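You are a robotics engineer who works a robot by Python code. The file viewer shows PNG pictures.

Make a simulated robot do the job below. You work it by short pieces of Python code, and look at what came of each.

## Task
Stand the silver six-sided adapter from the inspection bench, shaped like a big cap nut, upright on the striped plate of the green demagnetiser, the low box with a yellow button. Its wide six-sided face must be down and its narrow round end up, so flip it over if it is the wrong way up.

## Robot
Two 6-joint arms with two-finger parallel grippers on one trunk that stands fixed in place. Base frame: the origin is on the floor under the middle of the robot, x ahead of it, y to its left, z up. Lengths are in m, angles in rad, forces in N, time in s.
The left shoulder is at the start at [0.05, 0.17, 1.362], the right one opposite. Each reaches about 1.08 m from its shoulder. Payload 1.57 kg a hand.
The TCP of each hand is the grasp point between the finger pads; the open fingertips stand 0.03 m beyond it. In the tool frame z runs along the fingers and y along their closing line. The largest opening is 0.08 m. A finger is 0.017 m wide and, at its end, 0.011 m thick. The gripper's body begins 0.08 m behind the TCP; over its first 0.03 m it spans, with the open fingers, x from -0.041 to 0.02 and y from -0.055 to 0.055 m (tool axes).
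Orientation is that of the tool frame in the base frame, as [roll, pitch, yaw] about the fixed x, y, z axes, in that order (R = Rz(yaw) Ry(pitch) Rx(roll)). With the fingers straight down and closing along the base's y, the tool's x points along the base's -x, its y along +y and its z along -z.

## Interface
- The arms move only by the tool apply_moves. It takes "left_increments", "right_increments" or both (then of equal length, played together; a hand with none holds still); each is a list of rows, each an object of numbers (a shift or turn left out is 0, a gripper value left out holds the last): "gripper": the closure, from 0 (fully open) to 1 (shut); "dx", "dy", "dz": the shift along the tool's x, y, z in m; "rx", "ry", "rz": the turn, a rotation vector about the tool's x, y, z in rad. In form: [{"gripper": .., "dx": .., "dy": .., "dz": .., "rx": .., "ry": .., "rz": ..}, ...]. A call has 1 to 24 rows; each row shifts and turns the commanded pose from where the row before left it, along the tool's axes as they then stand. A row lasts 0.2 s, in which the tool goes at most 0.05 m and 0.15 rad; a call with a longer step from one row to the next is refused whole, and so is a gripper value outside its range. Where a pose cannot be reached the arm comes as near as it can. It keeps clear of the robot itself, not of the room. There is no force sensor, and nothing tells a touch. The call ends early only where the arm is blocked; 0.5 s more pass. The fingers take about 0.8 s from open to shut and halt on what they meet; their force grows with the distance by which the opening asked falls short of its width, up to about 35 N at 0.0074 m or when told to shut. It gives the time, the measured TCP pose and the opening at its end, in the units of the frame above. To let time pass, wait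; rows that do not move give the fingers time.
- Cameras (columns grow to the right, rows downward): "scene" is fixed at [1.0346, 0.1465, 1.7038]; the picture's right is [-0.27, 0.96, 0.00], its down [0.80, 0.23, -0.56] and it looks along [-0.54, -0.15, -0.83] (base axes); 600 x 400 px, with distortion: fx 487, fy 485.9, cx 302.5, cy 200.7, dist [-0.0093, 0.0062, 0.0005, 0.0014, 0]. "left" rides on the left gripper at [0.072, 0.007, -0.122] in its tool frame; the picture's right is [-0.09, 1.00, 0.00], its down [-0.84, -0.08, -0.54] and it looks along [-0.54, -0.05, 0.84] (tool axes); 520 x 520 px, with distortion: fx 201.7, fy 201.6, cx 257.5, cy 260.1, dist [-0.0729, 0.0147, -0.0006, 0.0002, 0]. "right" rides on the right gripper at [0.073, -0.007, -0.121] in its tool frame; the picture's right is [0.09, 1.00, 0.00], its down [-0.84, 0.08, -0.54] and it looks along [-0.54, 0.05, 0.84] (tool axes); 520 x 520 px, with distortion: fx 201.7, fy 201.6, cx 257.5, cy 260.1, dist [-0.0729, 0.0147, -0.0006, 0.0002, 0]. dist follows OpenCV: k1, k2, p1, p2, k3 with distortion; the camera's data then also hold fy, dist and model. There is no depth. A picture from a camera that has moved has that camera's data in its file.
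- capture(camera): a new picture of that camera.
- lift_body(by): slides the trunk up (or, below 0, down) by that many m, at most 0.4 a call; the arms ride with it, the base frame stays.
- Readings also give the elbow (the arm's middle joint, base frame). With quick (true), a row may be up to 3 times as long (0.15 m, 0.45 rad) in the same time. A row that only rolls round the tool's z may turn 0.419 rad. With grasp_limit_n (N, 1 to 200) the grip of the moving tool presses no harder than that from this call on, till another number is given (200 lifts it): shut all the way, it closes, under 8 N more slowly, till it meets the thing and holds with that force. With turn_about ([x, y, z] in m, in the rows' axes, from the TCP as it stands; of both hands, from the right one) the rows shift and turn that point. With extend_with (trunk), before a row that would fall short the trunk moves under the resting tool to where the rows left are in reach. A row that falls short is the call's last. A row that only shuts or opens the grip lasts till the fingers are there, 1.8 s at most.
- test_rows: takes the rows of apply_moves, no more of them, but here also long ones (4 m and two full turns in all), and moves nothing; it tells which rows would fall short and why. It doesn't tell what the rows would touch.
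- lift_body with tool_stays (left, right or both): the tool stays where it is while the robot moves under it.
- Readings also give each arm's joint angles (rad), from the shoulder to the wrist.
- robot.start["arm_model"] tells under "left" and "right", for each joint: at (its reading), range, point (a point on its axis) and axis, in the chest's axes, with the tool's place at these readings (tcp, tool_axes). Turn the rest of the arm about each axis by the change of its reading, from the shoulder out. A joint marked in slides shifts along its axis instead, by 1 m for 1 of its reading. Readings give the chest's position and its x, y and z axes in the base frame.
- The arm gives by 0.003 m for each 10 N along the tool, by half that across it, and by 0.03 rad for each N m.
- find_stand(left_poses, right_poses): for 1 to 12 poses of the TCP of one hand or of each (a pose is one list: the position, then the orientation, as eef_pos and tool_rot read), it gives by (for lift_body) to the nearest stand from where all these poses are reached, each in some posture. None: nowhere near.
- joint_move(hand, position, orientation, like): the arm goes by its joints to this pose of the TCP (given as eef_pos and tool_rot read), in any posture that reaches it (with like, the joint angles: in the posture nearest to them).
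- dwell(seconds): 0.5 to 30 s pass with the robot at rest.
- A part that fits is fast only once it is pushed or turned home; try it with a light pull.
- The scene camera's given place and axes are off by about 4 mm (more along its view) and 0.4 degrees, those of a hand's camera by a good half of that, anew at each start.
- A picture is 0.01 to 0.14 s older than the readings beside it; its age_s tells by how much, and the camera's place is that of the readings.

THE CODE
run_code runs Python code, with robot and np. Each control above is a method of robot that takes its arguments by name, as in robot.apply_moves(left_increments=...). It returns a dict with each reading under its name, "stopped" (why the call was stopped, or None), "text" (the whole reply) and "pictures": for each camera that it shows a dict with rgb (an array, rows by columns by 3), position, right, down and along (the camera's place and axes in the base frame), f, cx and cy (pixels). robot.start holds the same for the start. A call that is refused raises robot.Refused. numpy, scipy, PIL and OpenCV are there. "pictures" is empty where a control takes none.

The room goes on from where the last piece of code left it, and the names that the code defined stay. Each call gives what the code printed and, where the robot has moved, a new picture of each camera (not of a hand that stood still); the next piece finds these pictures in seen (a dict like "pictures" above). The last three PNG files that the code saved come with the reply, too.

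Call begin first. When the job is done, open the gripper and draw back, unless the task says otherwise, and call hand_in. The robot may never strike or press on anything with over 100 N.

Request:
begin()

```text
The code runs in /workdir/runs/start0.
t: 0.0
left_eef_pos: [0.6969, 0.2559, 1.1412]
left_tool_rot: [-3.142, -0.001, -3.14]
left_finger_gap: 0.08
left_joint angles: [0.133, 0.0, 0.126, 0.126, 0.0, -1.571, -0.134]
left_elbow: [0.5953, 0.2432, 1.3622]
right_eef_pos: [0.4967, -0.2757, 1.1414]
right_tool_rot: [-3.141, -0.001, 3.142]
right_finger_gap: 0.0798
right_joint angles: [0.232, 0.0, 0.03, 0.03, 0.0, -1.571, -0.232]
right_elbow: [0.396, -0.2533, 1.3613]
trunk travel left (down, up): [-0.867, 0.103]
chest position: [0.002, -0.0004, 1.3615]
chest axes: [[1.0, 0.0002, -0.0012], [-0.0002, 1.0, 0.0], [0.0012, 0.0, 1.0]]
at 0 s; pictures: scene, right, left
```

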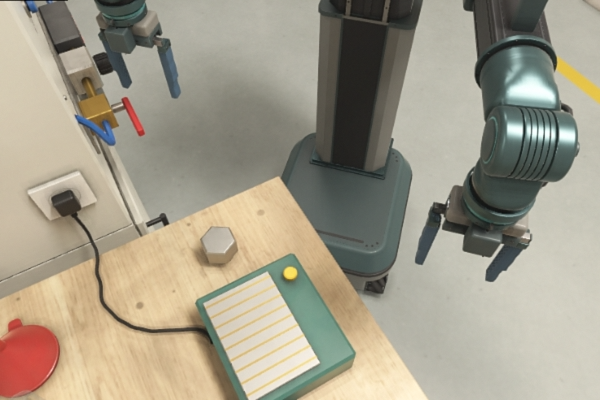

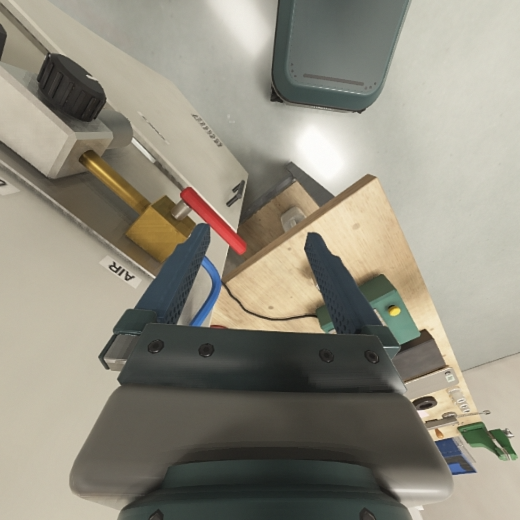

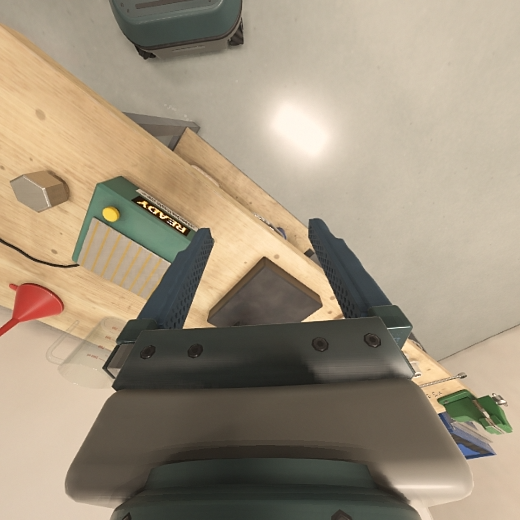

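```python
import pprint
s=robot.start
for k,v in s.items():
    if k!='pictures': print(k, v)
for c,p in s['pictures'].items():
    print(c,{k:(v if k!='rgb' else v.shape) for k,v in p.items()})
from PIL import Image
def crop(p,box,sc,name):
    im=Image.fromarray(p['rgb']).crop(box); im=im.resize((im.width*sc,im.height*sc),Image.LANCZOS); im.save(name)
crop(s['pictures']['scene'],(160,170,380,400),4,'a.png')
crop(s['pictures']['left'],(0,140,220,330),4,'b.png')
```

```text
stopped None
text t: 0.0
left_eef_pos: [0.6969, 0.2559, 1.1412]
left_tool_rot: [-3.142, -0.001, -3.14]
left_finger_gap: 0.08
left_joint angles: [0.133, 0.0, 0.126, 0.126, 0.0, -1.571, -0.134]
left_elbow: [0.5953, 0.2432, 1.3622]
right_eef_pos: [0.4967, -0.2757, 1.1414]
right_tool_rot: [-3.141, -0.001, 3.142]
right_finger_gap: 0.0798
right_joint angles: [0.232, 0.0, 0.03, 0.03, 0.0, -1.571, -0.232]
right_elbow: [0.396, -0.2533, 1.3613]
trunk travel left (down, up): [-0.867, 0.103]
chest position: [0.002, -0.0004, 1.3615]
chest axes: [[1.0, 0.0002, -0.0012], [-0.0002, 1.0, 0.0], [0.0012, 0.0, 1.0]]
t 0.0
left_eef_pos [0.6969, 0.2559, 1.1412]
left_tool_rot [-3.142, -0.001, -3.14]
left_finger_gap 0.08
left_joint angles [0.133, 0.0, 0.126, 0.126, 0.0, -1.571, -0.134]
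left_elbow [0.5953, 0.2432, 1.3622]
right_eef_pos [0.4967, -0.2757, 1.1414]
right_tool_rot [-3.141, -0.001, 3.142]
right_finger_gap 0.0798
right_joint angles [0.232, 0.0, 0.03, 0.03, 0.0, -1.571, -0.232]
right_elbow [0.396, -0.2533, 1.3613]
trunk travel left (down, up) [-0.867, 0.103]
chest position [0.002, -0.0004, 1.3615]
chest axes [[1.0, 0.0002, -0.0012], [-0.0002, 1.0, 0.0], [0.0012, 0.0, 1.0]]
arm_model {'left': {'at': [0.13352, 0.0, 0.12531, 0.12531, 0.00035, -1.5701, -0.13387], 'range': [[-1.8675, 1.8675], [0.0, 0.0], [0.0, 0.24435], [0.0, 0.24435], [-2.86234, 2.86234], [-2.00713, 2.00713], [-3.00197, 3.00197]], 'point': [[0.0485, 0.17, -0.1092], [0.0483, 0.17, 0.0008], [0.4501, 0.224, 0.0013], [0.5941, 0.2433, 0.0014], [0.5941, 0.2433, 0.0014], [0.6933, 0.2566, 0.0016], [0.6934, 0.2566, -0.0634]], 'axis': [[-0.0012, 0.0, 1.0], [0.0, 0.0, 0.0], [0.9911, 0.1331, 0.0012], [0.9911, 0.1331, 0.0012], [-0.9911, -0.1331, -0.0012], [0.1331, -0.9911, 0.0005], [-0.0019, 0.0003, 1.0]], 'slides': [False, False, True, True, False, False, False], 'tcp': [0.6937, 0.2566, -0.2184], 'tool_axes': [[-1.0, 0.0003, -0.0019], [0.0003, 1.0, -0.0003], [0.0019, -0.0003, -1.0]]}, 'right': {'at': [0.23248, 0.00017, 0.02932, 0.02932, 0.0, -1.57062, -0.23283], 'range': [[-1.8675, 1.8675], [0.0, 0.0], [0.0, 0.24435], [0.0, 0.24435], [-2.86234, 2.86234], [-2.00713, 2.00713], [-3.00197, 3.00197]], 'point': [[0.0485, -0.17, -0.1092], [0.0483, -0.17, 0.0008], [0.3493, -0.2412, 0.0012], [0.3972, -0.2526, 0.0012], [0.3972, -0.2526, 0.0012], [0.4945, -0.2756, 0.0013], [0.4946, -0.2756, -0.0637]], 'axis': [[0.0012, 0.0, -1.0], [0.0, 0.0, 0.0], [0.9731, -0.2305, 0.0012], [0.9731, -0.2305, 0.0012], [0.9731, -0.2305, 0.0012], [-0.2305, -0.9731, -0.0002], [0.0014, -0.0001, -1.0]], 'slides': [False, False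, True, True, False, False, False], 'tcp': [0.4948, -0.2757, -0.2187], 'tool_axes': [[-1.0, -0.0002, -0.0014], [-0.0002, 1.0, -0.0001], [0.0014, -0.0001, -1.0]]}}
scene {'position': array([1.0346, 0.1465, 1.7038]), 'right': array([-0.2738,  0.9618,  0.    ]), 'down': array([ 0.7978,  0.2271, -0.5585]), 'along': array([-0.5372, -0.1529, -0.8295]), 'f': 487.0, 'cx': 302.5, 'cy': 200.7, 'fy': 485.9, 'dist': array([-0.0093,  0.0062,  0.0005,  0.0014,  0.    ]), 'model': 'radial', 'age_s': 0.06, 'rgb': (400, 600, 3)}
right {'position': array([ 0.4246, -0.2819,  1.2617]), 'right': array([-0.0921,  0.9957,  0.0015]), 'down': array([0.8372, 0.0766, 0.5416]), 'along': array([ 0.5392,  0.0512, -0.8407]), 'f': 201.7, 'cx': 257.5, 'cy': 260.1, 'fy': 201.6, 'dist': array([-0.0729,  0.0147, -0.0006,  0.0002,  0.    ]), 'model': 'radial', 'age_s': 0.03, 'rgb': (520, 520, 3)}
left {'position': array([0.6239, 0.2633, 1.2625]), 'right': array([ 9.180e-02,  9.957e-01, -1.000e-04]), 'down': array([ 0.8371, -0.077 ,  0.5416]), 'along': array([ 0.5394, -0.0498, -0.8406]), 'f': 201.7, 'cx': 257.5, 'cy': 260.1, 'fy': 201.6, 'dist': array([-0.0729,  0.0147, -0.0006,  0.0002,  0.    ]), 'model': 'radial', 'age_s': 0.019, 'rgb': (520, 520, 3)}
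at 0 s; pictures: a.png, b.png
```

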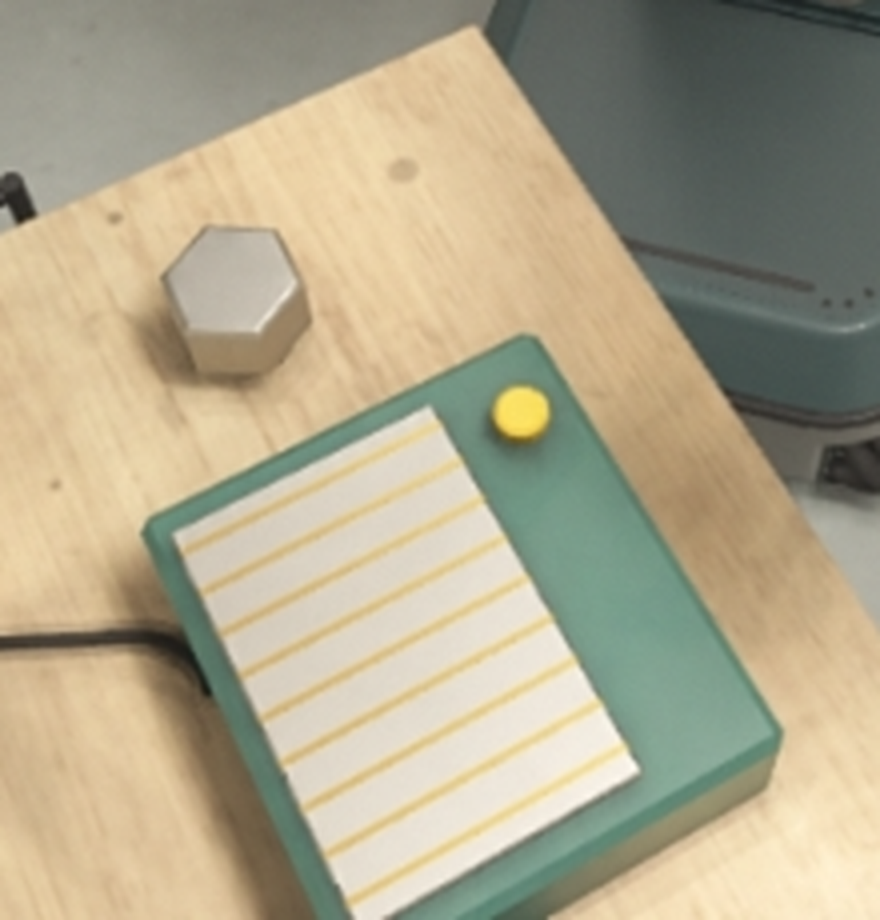

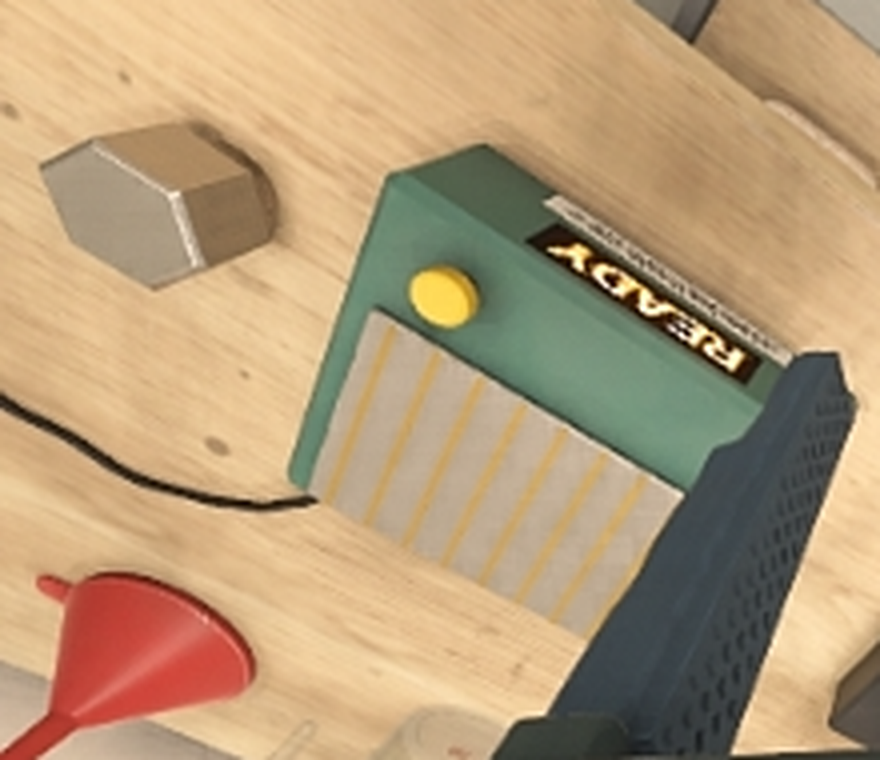

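```python
import cv2
from scipy.spatial.transform import Rotation as Rot
def ray(p,uv):
    K=np.array([[p['f'],0,p['cx']],[0,p['fy'],p['cy']],[0,0,1.]])
    n=cv2.undistortPointsIter(np.array([[uv]],float),K,np.array(p['dist'],float),None,None,(3,100,1e-9))[0,0]
    d=n[0]*p['right']+n[1]*p['down']+p['along']
    return np.array(p['position']),d/np.linalg.norm(d)
def proj(p,X):
    X=np.atleast_2d(np.array(X,float))
    K=np.array([[p['f'],0,p['cx']],[0,p['fy'],p['cy']],[0,0,1.]])
    R=np.array([p['right'],p['down'],p['along']])
    Xc=(X-p['position'])@R.T
    return cv2.projectPoints(Xc,np.zeros(3),np.zeros(3),K,np.array(p['dist'],float))[0][:,0]
def tri(*obs):
    A=np.zeros((3,3));b=np.zeros(3);rs=[]
    for p,uv in obs:
        o,d=ray(p,uv);M=np.eye(3)-np.outer(d,d);A+=M;b+=M@o;rs.append((o,M))
    X=np.linalg.solve(A,b)
    return X,[round(np.linalg.norm(M@(X-o)),4) for o,M in rs]
def onz(p,uv,z):
    o,d=ray(p,uv);return o+d*(z-o[2])/d[2]
np.set_printoptions(precision=4,suppress=True)
S=s['pictures']['scene'];L=s['pictures']['left'];Rr=s['pictures']['right']
def sa(x,y): return (160+(x+.5)/4-.5,170+(y+.5)/4-.5)
def lb(x,y): return ((x+.5)/4-.5,140+(y+.5)/4-.5)
print('button',tri((S,sa(521,411)),(L,lb(441,296)),(Rr,(394,311))))
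print('plate corner',tri((S,sa(431,406)),(L,lb(375,311))))
print('plate corner2',tri((S,sa(174,535)),(L,lb(308,492))))
print('hex center',tri((S,sa(232,280)),(L,lb(122,213))))
print('bench corner',tri((S,sa(474,27)),(Rr,(373,175))))
print('knot',tri((S,sa(402,170)),(L,(40,114))))
crop(Rr,(200,140,480,400),4,'a.png')
```

```text
button (array([0.705 , 0.031 , 0.9777]), [np.float64(0.0012), np.float64(0.0023), np.float64(0.0016)])
plate corner (array([ 0.7088, -0.0074,  0.9673]), [np.float64(0.0009), np.float64(0.0009)])
plate corner2 (array([ 0.7899, -0.0896,  0.9655]), [np.float64(0.0016), np.float64(0.0016)])
hex center (array([ 0.6631, -0.1176,  0.9434]), [np.float64(0.0015), np.float64(0.0015)])
bench corner (array([ 0.4644, -0.0703,  0.8901]), [np.float64(0.002), np.float64(0.002)])
knot (array([ 0.5565, -0.0771,  0.8907]), [np.float64(0.0008), np.float64(0.0008)])
at 0 s; pictures: a.png
```

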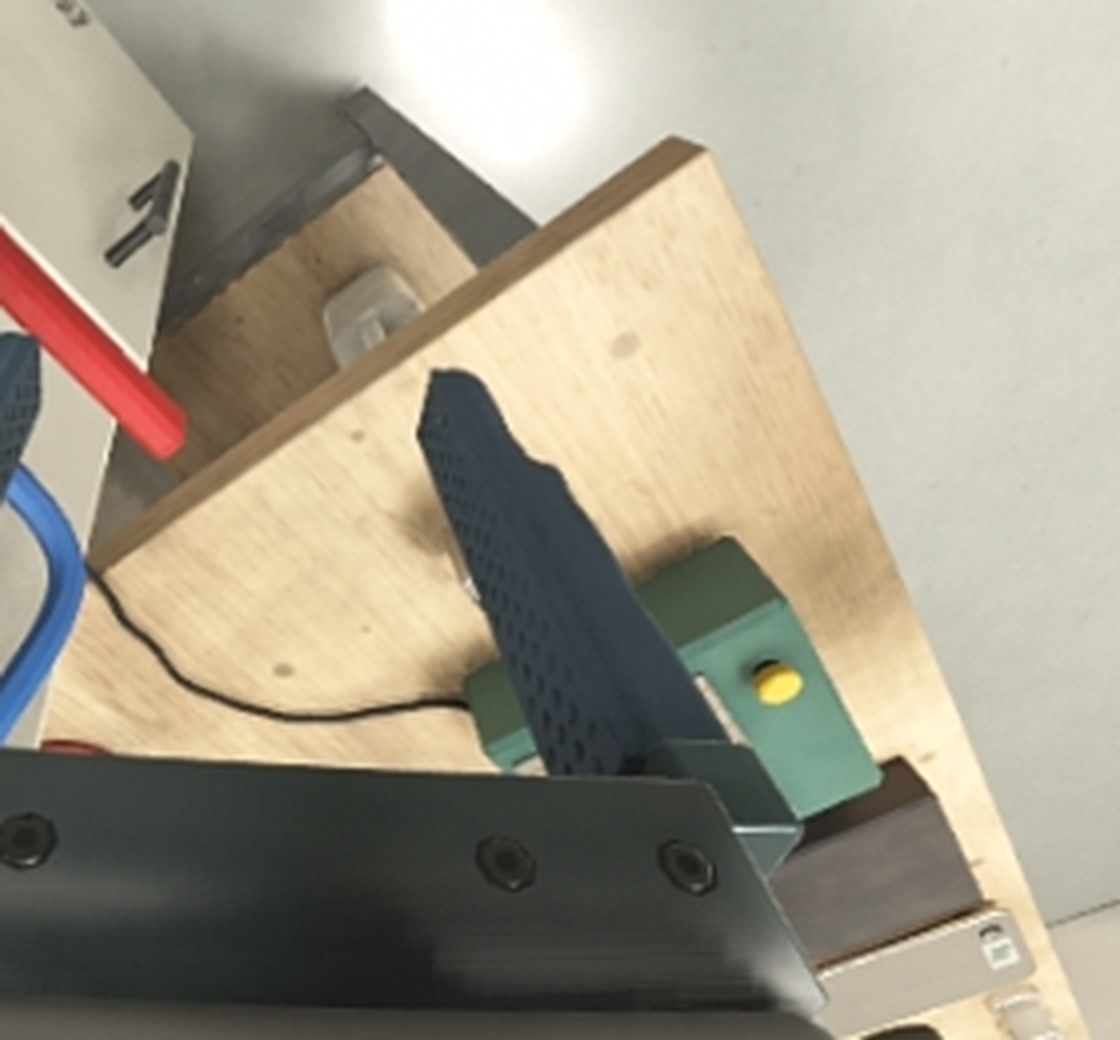

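```python
hv=[(208,226),(276,229),(302,283),(259,335),(189,332),(163,279)]
for z in (0.945,):
    P=np.array([onz(S,sa(*v),z) for v in hv]);print(P,P.mean(0),np.linalg.norm(P-P.mean(0),axis=1), np.degrees(np.arctan2(*(P-P.mean(0))[:,1::-1].T)))
for n,v in dict(p1=(431,406),p2=(174,535),p3=(641,771),b1=(530,335),b2=(142,528),b3=(782,735)).items():
    print(n,onz(S,sa(*v),0.966))
for n,v in dict(c=(279,177),e1=(0,298),e2=(428,399),e3=(140,238)).items():
    print(n,onz(S,v,0.89))
print('lever tip',tri((S,(141,133)),(Rr,(242,250))))
print('lever root',tri((S,(125,99)),(Rr,(186,193))))
print('brass',tri((S,(97,108)),(Rr,(160,228))))
print('knob',tri((S,(103,63)),(Rr,(72,85))))
print('funnel',tri((S,(15,323)),(L,(12,286))))
crop(S,(0,0,200,260),4,'a.png')
```

```text
[[ 0.642  -0.1369  0.945 ]
 [ 0.635  -0.1066  0.945 ]
 [ 0.6582 -0.0855  0.945 ]
 [ 0.6879 -0.0945  0.945 ]
 [ 0.6949 -0.1246  0.945 ]
 [ 0.6733 -0.1459  0.945 ]] [ 0.6652 -0.1157  0.945 ] [0.0314 0.0315 0.031  0.031  0.031  0.0313] [-137.5685  163.2529  103.1258   42.9972  -16.7816  -75.0744]
p1 [ 0.709 -0.007  0.966]
p2 [ 0.7913 -0.0882  0.966 ]
p3 [0.8301 0.1152 0.966 ]
b1 [0.6658 0.0232 0.966 ]
b2 [ 0.7921 -0.1017  0.966 ]
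b3 [0.8026 0.1629 0.966 ]
c [ 0.4636 -0.0669  0.89  ]
e1 [ 0.8566 -0.4653  0.89  ]
e2 [0.8176 0.2908 0.89  ]
e3 [ 0.6761 -0.2799  0.89  ]
lever tip (array([ 0.5488, -0.2907,  1.0497]), [np.float64(0.0018), np.float64(0.0018)])
lever root (array([ 0.4843, -0.3523,  1.0556]), [np.float64(0.0033), np.float64(0.0033)])
brass (array([ 0.5242, -0.3851,  1.0602]), [np.float64(0.0049), np.float64(0.0049)])
knob (array([ 0.3995, -0.4476,  1.0484]), [np.float64(0.0039), np.float64(0.0039)])
funnel (array([ 0.8878, -0.4155,  0.8869]), [np.float64(0.0013), np.float64(0.0013)])
at 0 s; pictures: a.png
```

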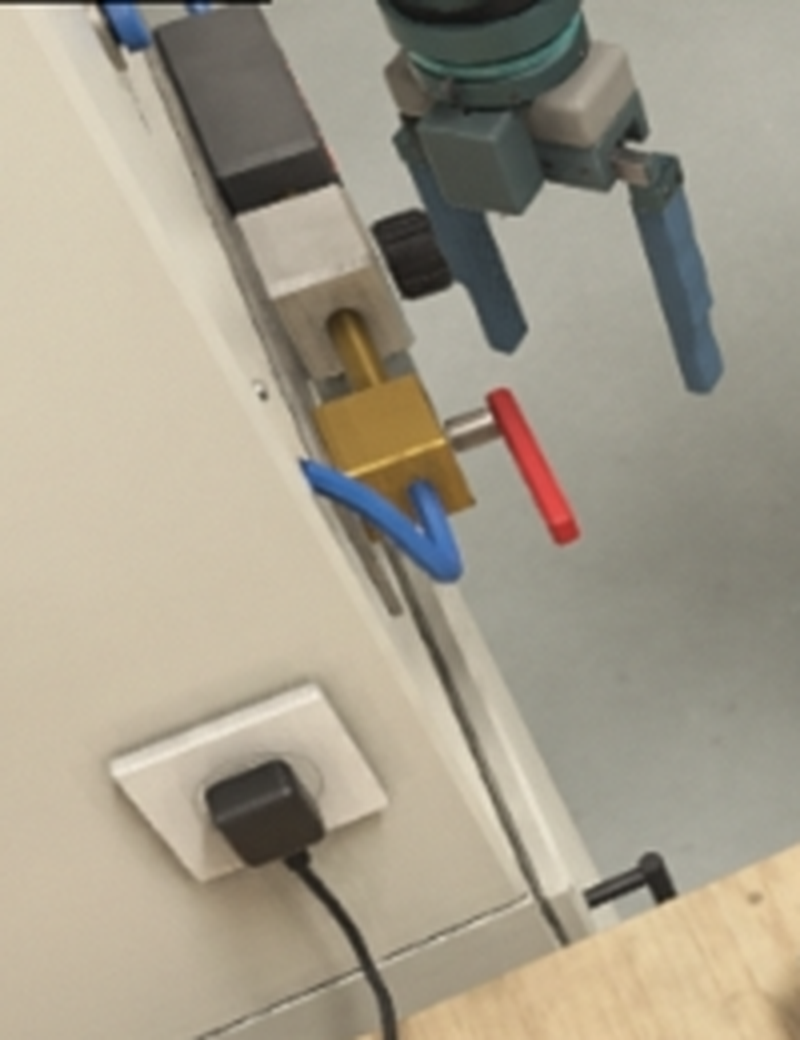

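```python
st=dict(s)
def upd(r):
    for k,v in r.items():
        if k not in('pictures','text'): st[k]=v
    if r.get('stopped'): print('STOPPED',r['stopped'])
    return r
def pose(h):
    return np.array(st[h+'_eef_pos']),Rot.from_euler('xyz',st[h+'_tool_rot']).as_matrix()
def show():
    for h in('left','right'):
        print(h,st[h+'_eef_pos'],st[h+'_tool_rot'],'gap',st[h+'_finger_gap'],st[h+'_joint angles'])
    print('chest',st['chest position'],'t',st['t'])
def Rdown(closing_deg):
    a=np.radians(closing_deg);y=np.array([np.cos(a),np.sin(a),0]);z=np.array([0,0,-1.]);return np.column_stack([np.cross(y,z),y,z])
def mkrows(p0,R0,p1,R1,step=0.025,rstep=0.1,n=None,grip=None):
    rv=Rot.from_matrix(R0.T@R1).as_rotvec()
    if n is None: n=max(1,int(np.ceil(max(np.linalg.norm(p1-p0)/step,np.linalg.norm(rv)/rstep))))
    rows=[];R=R0
    for i in range(n):
        d=R.T@((p1-p0)/n);w=rv/n
        row=dict(dx=float(d[0]),dy=float(d[1]),dz=float(d[2]),rx=float(w[0]),ry=float(w[1]),rz=float(w[2]))
        if grip is not None: row['gripper']=grip
        rows.append(row);R=R@Rot.from_rotvec(w).as_matrix()
    return rows
def goto(h,p1,R1=None,test=False,step=0.025,rstep=0.1,n=None,**kw):
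    p0,R0=pose(h)
    if R1 is None:R1=R0
    rows=mkrows(p0,R0,np.array(p1,float),R1,step,rstep,n)
    if test: return robot.test_rows(**{h+'_increments':rows})['text']
    for i in range(0,len(rows),24):
        r=upd(robot.apply_moves(**{h+'_increments':rows[i:i+24]},**kw))
        if r.get('stopped'):break
    return r
def eul(R): return [float(x) for x in Rot.from_matrix(R).as_euler('xyz')]
print(goto('right',[0.62,-0.12,1.1414],Rdown(73),test=True))
print(goto('right',[0.665,-0.116,0.935],Rdown(73),test=True))
print(robot.find_stand(right_poses=[[0.665,-0.116,0.935]+eul(Rdown(73))])['text'])
print(robot.find_stand(left_poses=[[0.81,0.013,1.0]+eul(Rdown(90))])['text'])
```

```text
every row is in reach
right hand would fall short: row 1, 2, 3, 4, 5, 6, 7, 8, 9, 10, 11, 12, 13 (row 1: the arm can't take that pose from this posture; short by 0.023 m and 0.017 rad; no clear posture reaches the last pose from here; with extend_with the robot looks for a place from which the rows are in reach)
by: None
by: None
at 0 s; pictures: scene
```

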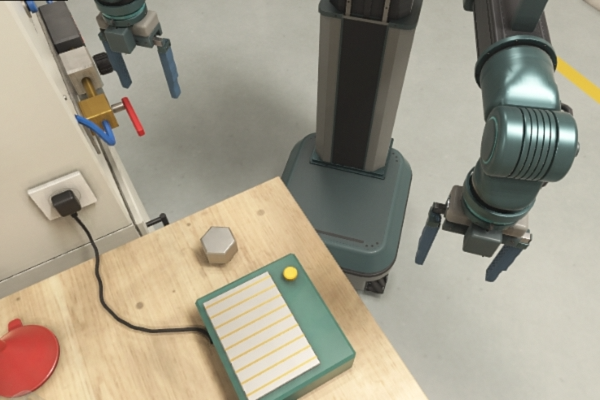

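```python
r=goto('right',[0.58,-0.125,1.1414],Rdown(90))
show()
```

```text
left [0.6971, 0.2558, 1.141] [-3.142, -0.002, -3.14] gap 0.08 [0.133, 0.0, 0.126, 0.126, 0.0, -1.571, -0.133]
right [0.5802, -0.1228, 1.1396] [-3.139, -0.003, 3.142] gap 0.0798 [-0.087, 0.0, 0.066, 0.066, -0.002, -1.573, 0.087]
chest [0.0022, -0.0001, 1.3615] t 1.9
at 2 s; pictures: scene, right
```

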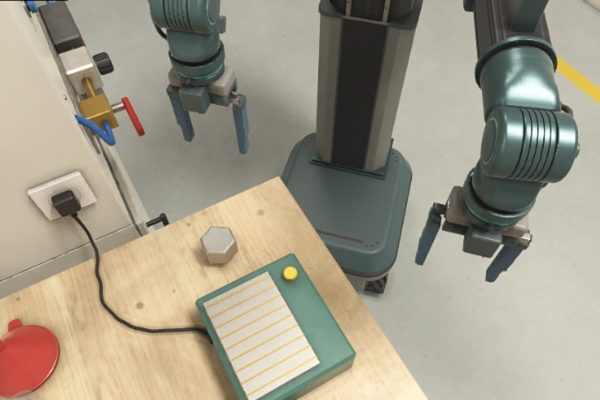

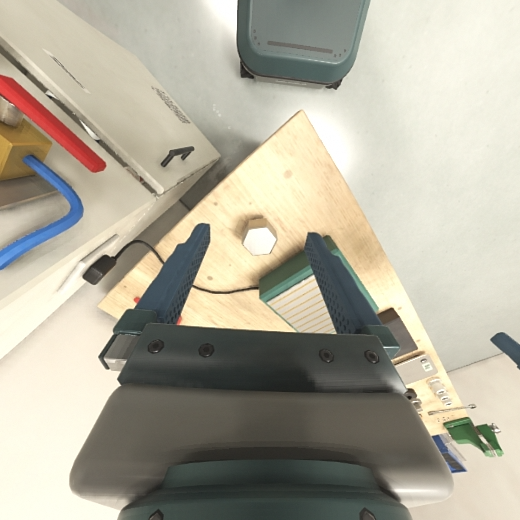

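```python
V1=seen['right']
r=goto('left',[0.53,0.17,1.141],Rdown(60),rstep=0.12)
r=goto('right',[0.62,-0.125,1.1414],Rdown(73))
r=upd(robot.lift_body(by=-0.11))
show()
V2=robot.capture(camera='right')['pictures']['right']
V2l=robot.capture(camera='left')['pictures']['left']
crop(V2,(180,170,340,330),6,'a.png')
```

```text
left [0.5272, 0.1704, 1.0302] [3.141, 0.002, 2.617] gap 0.08 [0.002, 0.0, 0.038, 0.038, 0.0, -1.567, -0.524]
right [0.6192, -0.1253, 1.0314] [3.139, 0.0, 2.849] gap 0.0798 [-0.079, 0.0, 0.086, 0.086, 0.002, -1.567, 0.37]
chest [0.0021, 0.0014, 1.2497] t 7.5
at 7 s; pictures: scene, right, left, a.png
```

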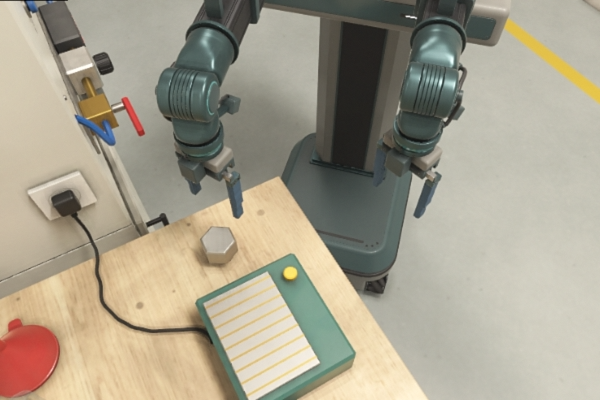

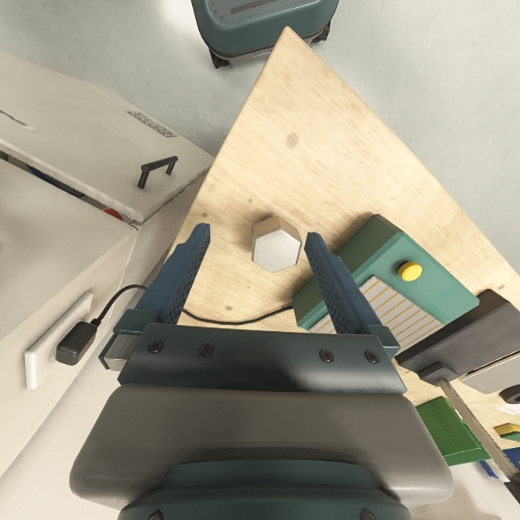

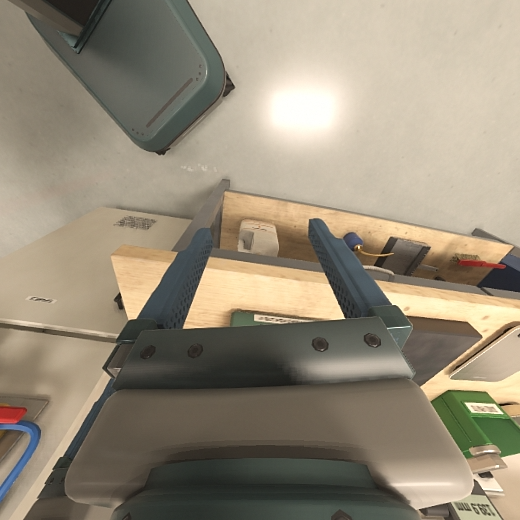

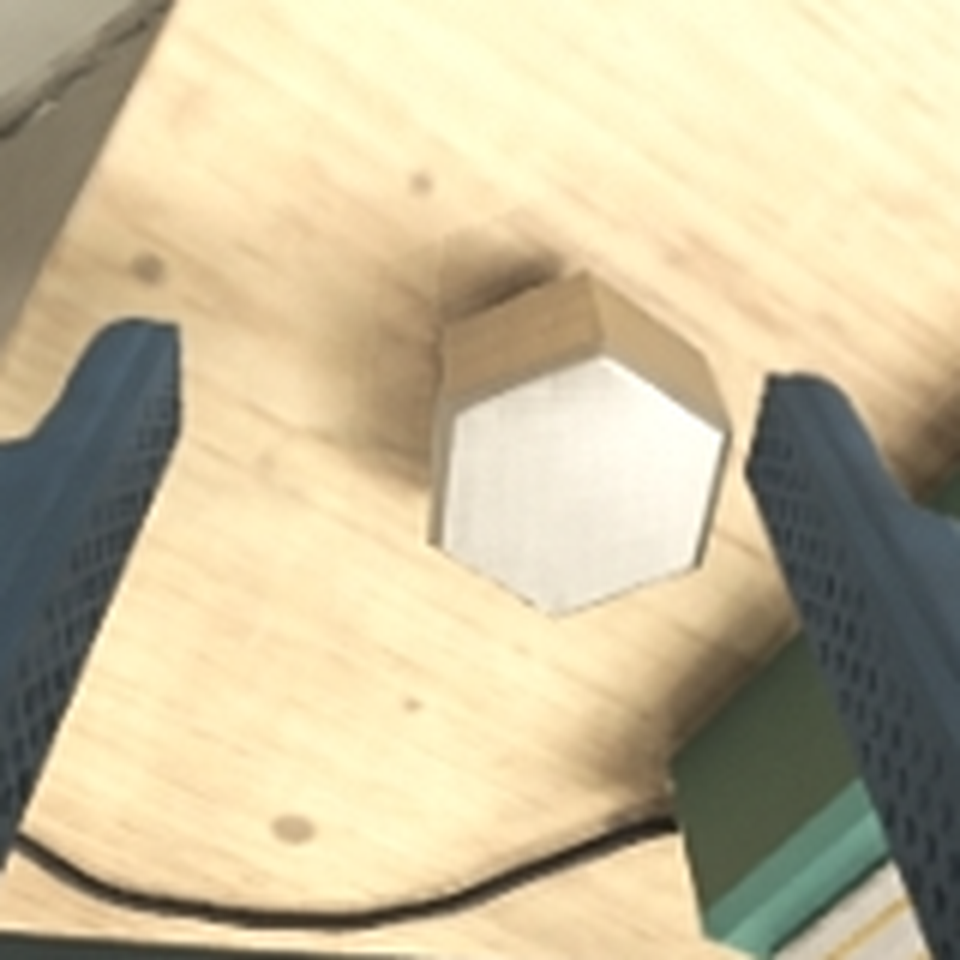

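```python
def un(box,sc): return lambda x,y:(box[0]+(x+.5)/sc-.5,box[1]+(y+.5)/sc-.5)
f=un((180,170),6)
hv2=[(452,412),(605,352),(729,433),(700,567),(557,619),(435,543)]
P=[]
for a,b in zip(hv,hv2):
    X,e=tri((S,sa(*a)),(V2,f(*b)));P.append(X);print(X,e)
P=np.array(P);c=P.mean(0);print(c)
for z in(0.945,0.95,0.955):
    P=np.array([onz(V2,f(*v),z) for v in hv2]);print(z,P.mean(0),np.linalg.norm(P-P.mean(0),axis=1), np.degrees(np.arctan2(*(P-P.mean(0))[:,1::-1].T)))
print('knot',tri((V2,(292,140)),(V1,(288,174)),(S,sa(402,170))))
print('knot',tri((V2,(292,140)),(s['pictures']['left'],(40,114))))
print('corner',tri((V2,(286,26)),(V1,(301,110)),(Rr,(376,177))))
print('hex c',tri((V2,f(580,488)),(L,lb(122,213))))
# lower hex edge
X=onz(V2,f(605,350),0.947)
for h in(0.025,0.03,0.035,0.04):
    print(h,(proj(V2,X-[0,0,h])[0]-[180,170]+.5)*6)
```

```text
[ 0.6454 -0.1336  0.9517] [np.float64(0.0007), np.float64(0.0007)]
[ 0.6387 -0.1039  0.9522] [np.float64(0.0003), np.float64(0.0003)]
[ 0.6607 -0.0833  0.9503] [np.float64(0.0005), np.float64(0.0005)]
[ 0.6901 -0.092   0.9504] [np.float64(0.0008), np.float64(0.0008)]
[ 0.6972 -0.1222  0.9502] [np.float64(0.0006), np.float64(0.0006)]
[ 0.6749 -0.1435  0.9485] [np.float64(0.0009), np.float64(0.0009)]
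[ 0.6678 -0.1131  0.9506]
0.945 [ 0.6708 -0.1125  0.945 ] [0.0308 0.0303 0.0312 0.0315 0.0314 0.0313] [-136.6486  162.4098  103.6558   43.7274  -17.4203  -78.988 ]
0.95 [ 0.6678 -0.1124  0.95  ] [0.0301 0.0296 0.0305 0.0307 0.0307 0.0305] [-136.6486  162.4098  103.6558   43.7274  -17.4203  -78.988 ]
0.955 [ 0.6648 -0.1124  0.955 ] [0.0294 0.0289 0.0297 0.03   0.0299 0.0298] [-136.6486  162.4098  103.6558   43.7274  -17.4203  -78.988 ]
knot (array([ 0.5613, -0.0739,  0.8984]), [np.float64(0.0005), np.float64(0.0008), np.float64(0.0009)])
knot (array([ 0.5589, -0.0732,  0.8963]), [np.float64(0.002), np.float64(0.002)])
corner (array([ 0.4677, -0.0678,  0.8952]), [np.float64(0.0006), np.float64(0.0005), np.float64(0.0002)])
hex c (array([ 0.6633, -0.1114,  0.9517]), [np.float64(0.0024), np.float64(0.0024)])
0.025 [593.159  299.8774]
0.03 [590.9587 290.8038]
0.035 [588.8319 282.0394]
0.04 [586.7751 273.5688]
at 7 s; pictures: none, as the robot has not moved
```

```python
p,R=pose('right')
r=goto('right',[0.667,-0.1125,p[2]],Rdown(73),step=0.015)
show()
r=upd(robot.lift_body(by=-0.035))
show()
V3=robot.capture(camera='right')['pictures']['right']
crop(V3,(180,150,340,310),6,'a.png')
```

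```text
left [0.5274, 0.1705, 1.03] [3.141, 0.002, 2.617] gap 0.08 [0.002, 0.0, 0.038, 0.038, 0.0, -1.567, -0.525]
right [0.6696, -0.1119, 1.0294] [-3.141, -0.002, 2.84] gap 0.0798 [-0.093, 0.0, 0.11, 0.11, 0.002, -1.571, 0.394]
chest [0.0025, 0.0015, 1.2496] t 8.6
left [0.5278, 0.1707, 0.9963] [3.141, 0.004, 2.617] gap 0.08 [0.002, 0.0, 0.038, 0.038, 0.0, -1.567, -0.525]
right [0.6674, -0.1125, 0.996] [3.14, 0.0, 2.84] gap 0.0798 [-0.093, 0.0, 0.11, 0.11, 0.002, -1.569, 0.394]
chest [0.0021, 0.0003, 1.2168] t 9.6
at 10 s; pictures: scene, right, left, a.png
```

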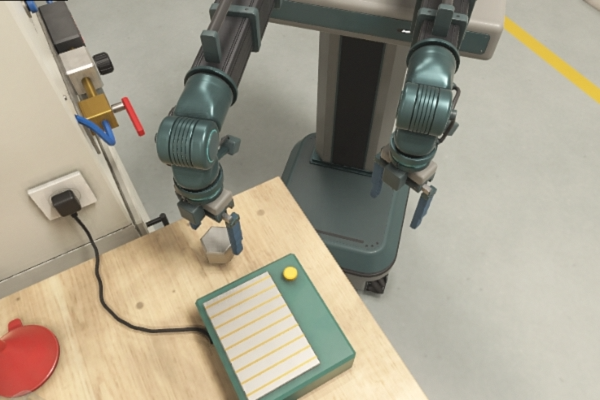

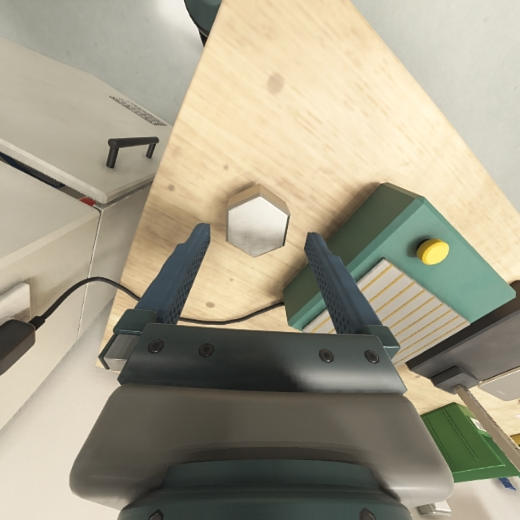

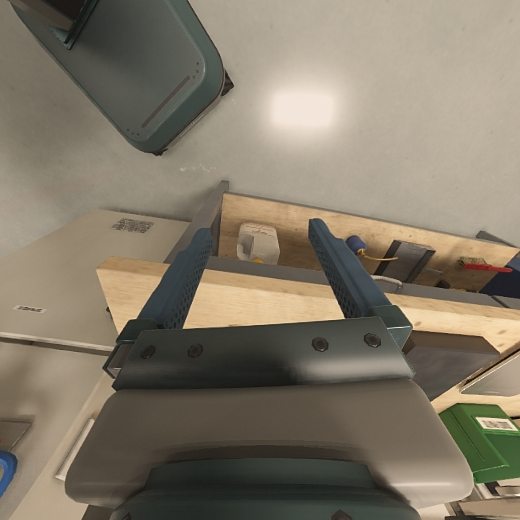

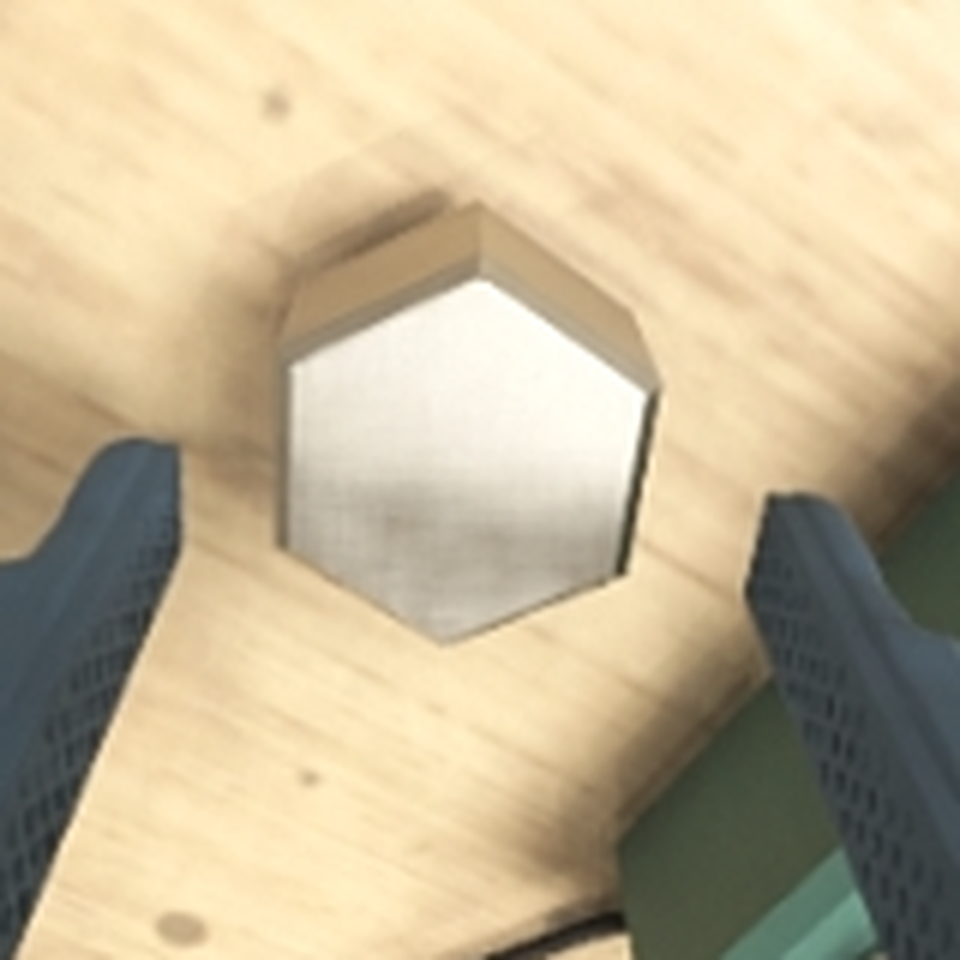

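```python
f3=un((180,150),6)
hv3=[(282,358),(480,268),(660,392),(627,574),(444,648),(279,546)]
for z in(0.947,0.95,0.953):
    P=np.array([onz(V3,f3(*v),z) for v in hv3]);print(z,P.mean(0),np.linalg.norm(P-P.mean(0),axis=1), np.degrees(np.arctan2(*(P-P.mean(0))[:,1::-1].T)))
P=np.array([tri((V3,f3(*a)),(V2,f(*b)),(S,sa(*c_)))[0] for a,b,c_ in zip(hv3,hv2,hv)]);print(P.mean(0))
p,R=pose('right')
# finger tips in picture
for y in(-.04,.04):
    for x in(-.0085,0,.0085): print((proj(V3,p+R@[x,y,0.03])[0]-[180,150]+.5)*6)
print('knot',tri((V3,(275,84)),(V2,(292,140)),(V1,(288,174))))
print('knot2',tri((V3,f3(180,929)),(V2,f(293,829)),(S,(139.5,305))))
```

```text
0.947 [ 0.6693 -0.1128  0.947 ] [0.0316 0.0309 0.0318 0.0317 0.0317 0.0315] [-136.6374  163.2816  101.8196   44.3092  -17.5303  -78.5455]
0.95 [ 0.668  -0.1125  0.95  ] [0.0311 0.0304 0.0312 0.0311 0.0311 0.031 ] [-136.6374  163.2816  101.8196   44.3092  -17.5303  -78.5455]
0.953 [ 0.6667 -0.1122  0.953 ] [0.0305 0.0298 0.0307 0.0306 0.0306 0.0304] [-136.6374  163.2816  101.8196   44.3092  -17.5303  -78.5455]
[ 0.6678 -0.1129  0.9506]
[172.77   547.5423]
[170.5513 492.4556]
[168.3068 434.3835]
[733.4277 593.6418]
[746.0416 540.987 ]
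[759.2491 485.5347]
knot (array([ 0.5614, -0.0733,  0.8959]), [np.float64(0.0004), np.float64(0.0006), np.float64(0.0007)])
knot2 (array([ 0.8012, -0.2162,  0.8938]), [np.float64(0.0005), np.float64(0.0008), np.float64(0.0013)])
at 10 s; pictures: none, as the robot has not moved
```

```python
r=upd(robot.lift_body(by=-0.048))
r=upd(robot.dwell(seconds=0.5))
show()
V4=robot.capture(camera='right')['pictures']['right']
S4=robot.capture(camera='scene')['pictures']['scene']
crop(V4,(170,170,350,350),5,'a.png');crop(S4,(160,170,290,300),7,'b.png')
```

```text
left [0.5274, 0.1717, 0.9472] [3.141, 0.002, 2.617] gap 0.08 [0.002, 0.0, 0.038, 0.038, 0.0, -1.567, -0.525]
right [0.6683, -0.1125, 0.9482] [3.14, 0.0, 2.84] gap 0.0798 [-0.093, 0.0, 0.11, 0.11, 0.002, -1.569, 0.394]
chest [0.002, 0.0002, 1.1675] t 11.3
at 11 s; pictures: scene, right, left, a.png, b.png
```

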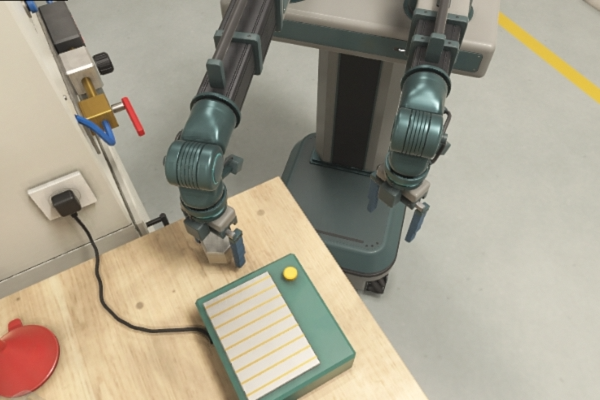

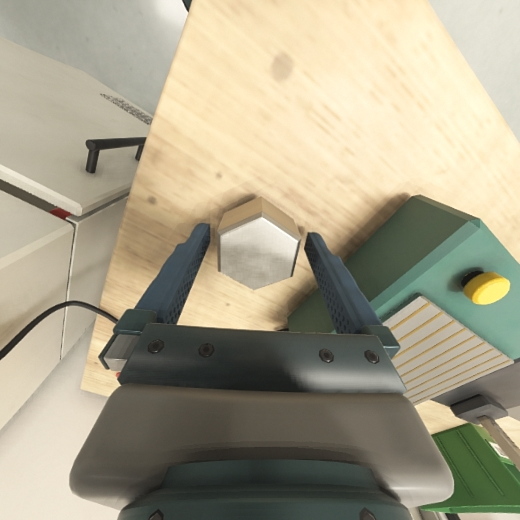

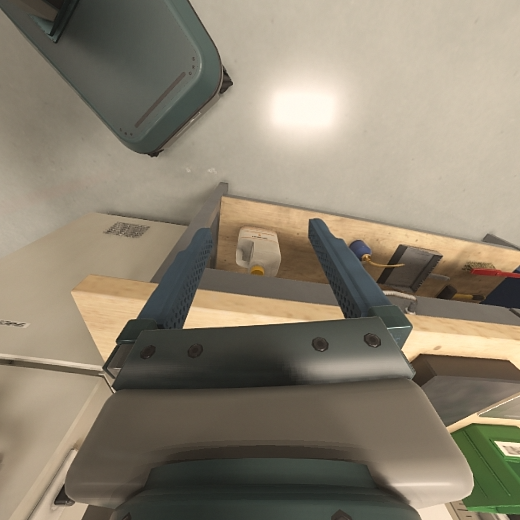

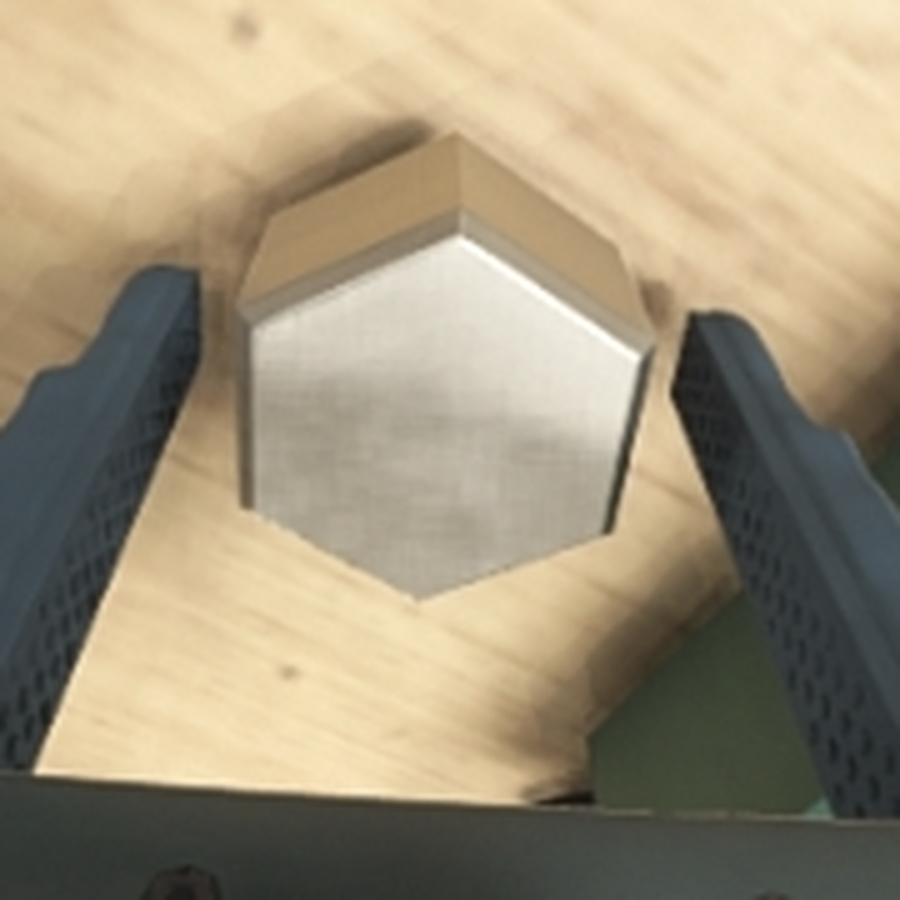

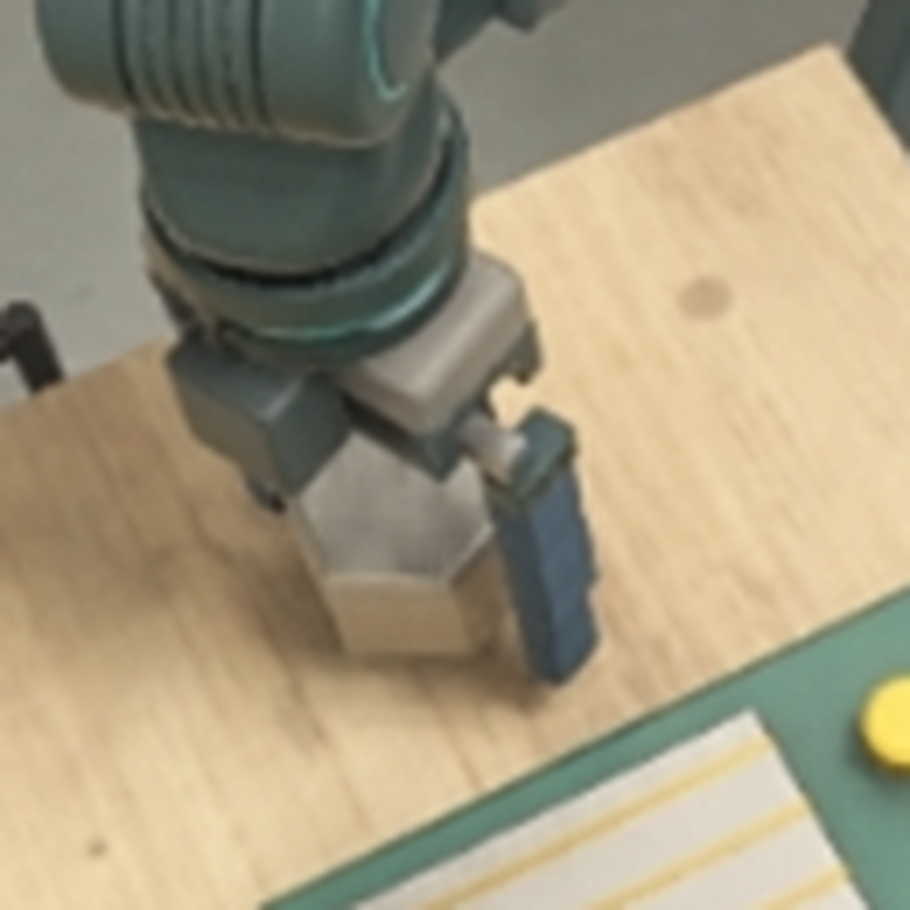

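```python
r=upd(robot.lift_body(by=-0.005))
r=upd(robot.apply_moves(right_increments=[{'gripper':0.15},{'gripper':0.25},{'gripper':0.3},{'gripper':0.35},{'gripper':0.4},{'gripper':0.45},{'gripper':1.0},{}]))
show()
V5=robot.capture(camera='right')['pictures']['right']
crop(V5,(170,170,350,350),5,'a.png')
```

```text
left [0.5269, 0.1695, 0.9431] [3.141, 0.002, 2.617] gap 0.08 [0.0, 0.0, 0.038, 0.038, 0.0, -1.567, -0.524]
right [0.6674, -0.112, 0.9433] [-3.141, -0.002, 2.84] gap 0.0553 [-0.093, 0.0, 0.11, 0.11, 0.0, -1.573, 0.394]
chest [0.001, -0.0007, 1.1622] t 14.2
at 14 s; pictures: scene, right, left, a.png
```

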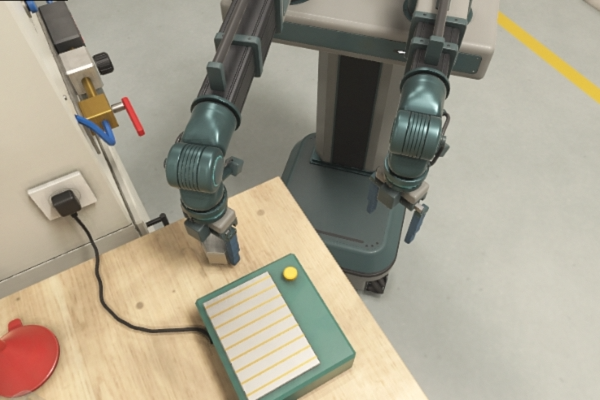

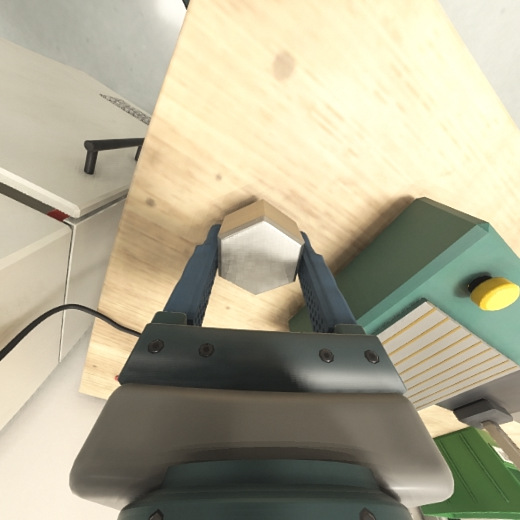

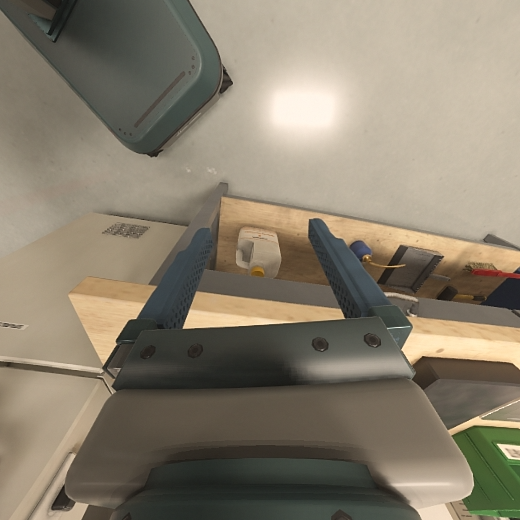

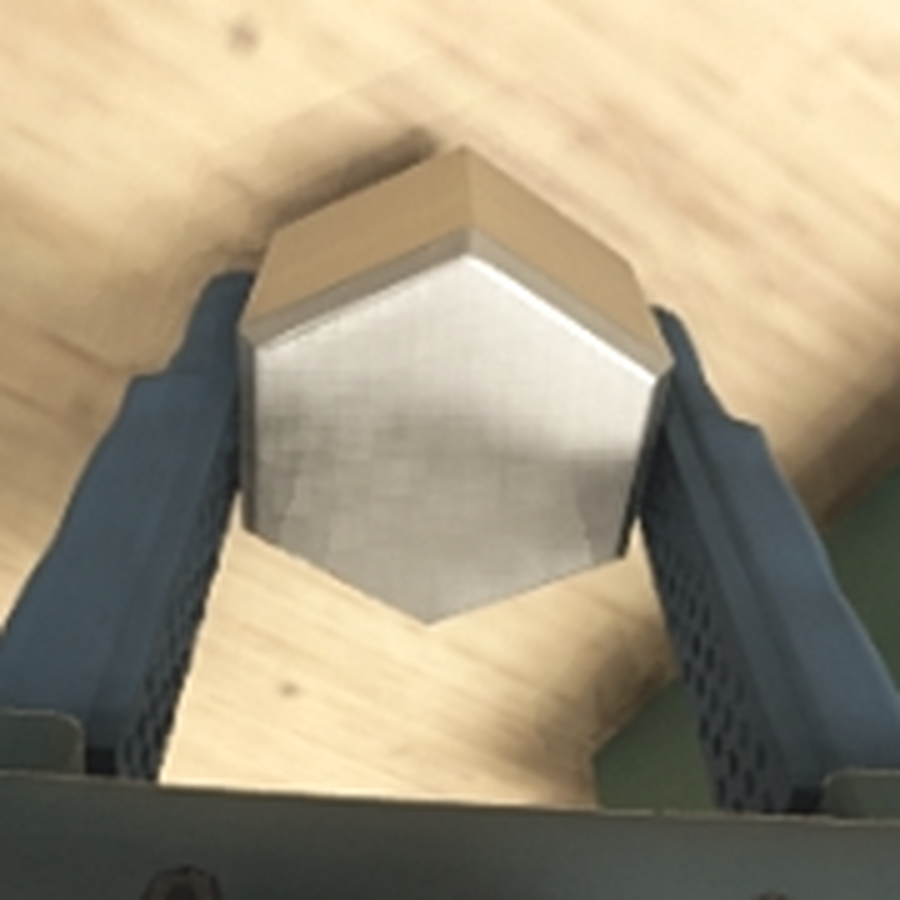

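```python
r=upd(robot.lift_body(by=0.04))
show()
V6=robot.capture(camera='right')['pictures']['right']
crop(V6,(170,170,350,350),5,'a.png')
print('cab corner',tri((V2,(137,227)),(V3,(102,209)),(V4,(76,223)),(V1,(160,197))))
print('cab corner',tri((V2,(137,227)),(S,(132,224))))
print('plug',tri((V2,(76,343)),(S,(66,203))))
Image.fromarray(V1['rgb']).crop((0,0,260,360)).resize((780,1080),Image.LANCZOS).save('b.png')
```

```text
left [0.5283, 0.1717, 0.9813] [3.141, 0.002, 2.617] gap 0.08 [0.003, 0.0, 0.038, 0.038, 0.0, -1.567, -0.525]
right [0.6685, -0.1133, 0.9816] [-3.141, 0.0, 2.839] gap 0.0553 [-0.094, 0.0, 0.11, 0.11, 0.0, -1.569, 0.396]
chest [0.0031, 0.0007, 1.2031] t 15.3
cab corner (array([ 0.6323, -0.3178,  0.8629]), [np.float64(0.0034), np.float64(0.001), np.float64(0.0017), np.float64(0.0024)])
cab corner (array([ 0.6341, -0.3299,  0.852 ]), [np.float64(0.0005), np.float64(0.0005)])
plug (array([ 0.7051, -0.3648,  1.0167]), [np.float64(0.0011), np.float64(0.0011)])
at 15 s; pictures: scene, right, left, a.png, b.png
```

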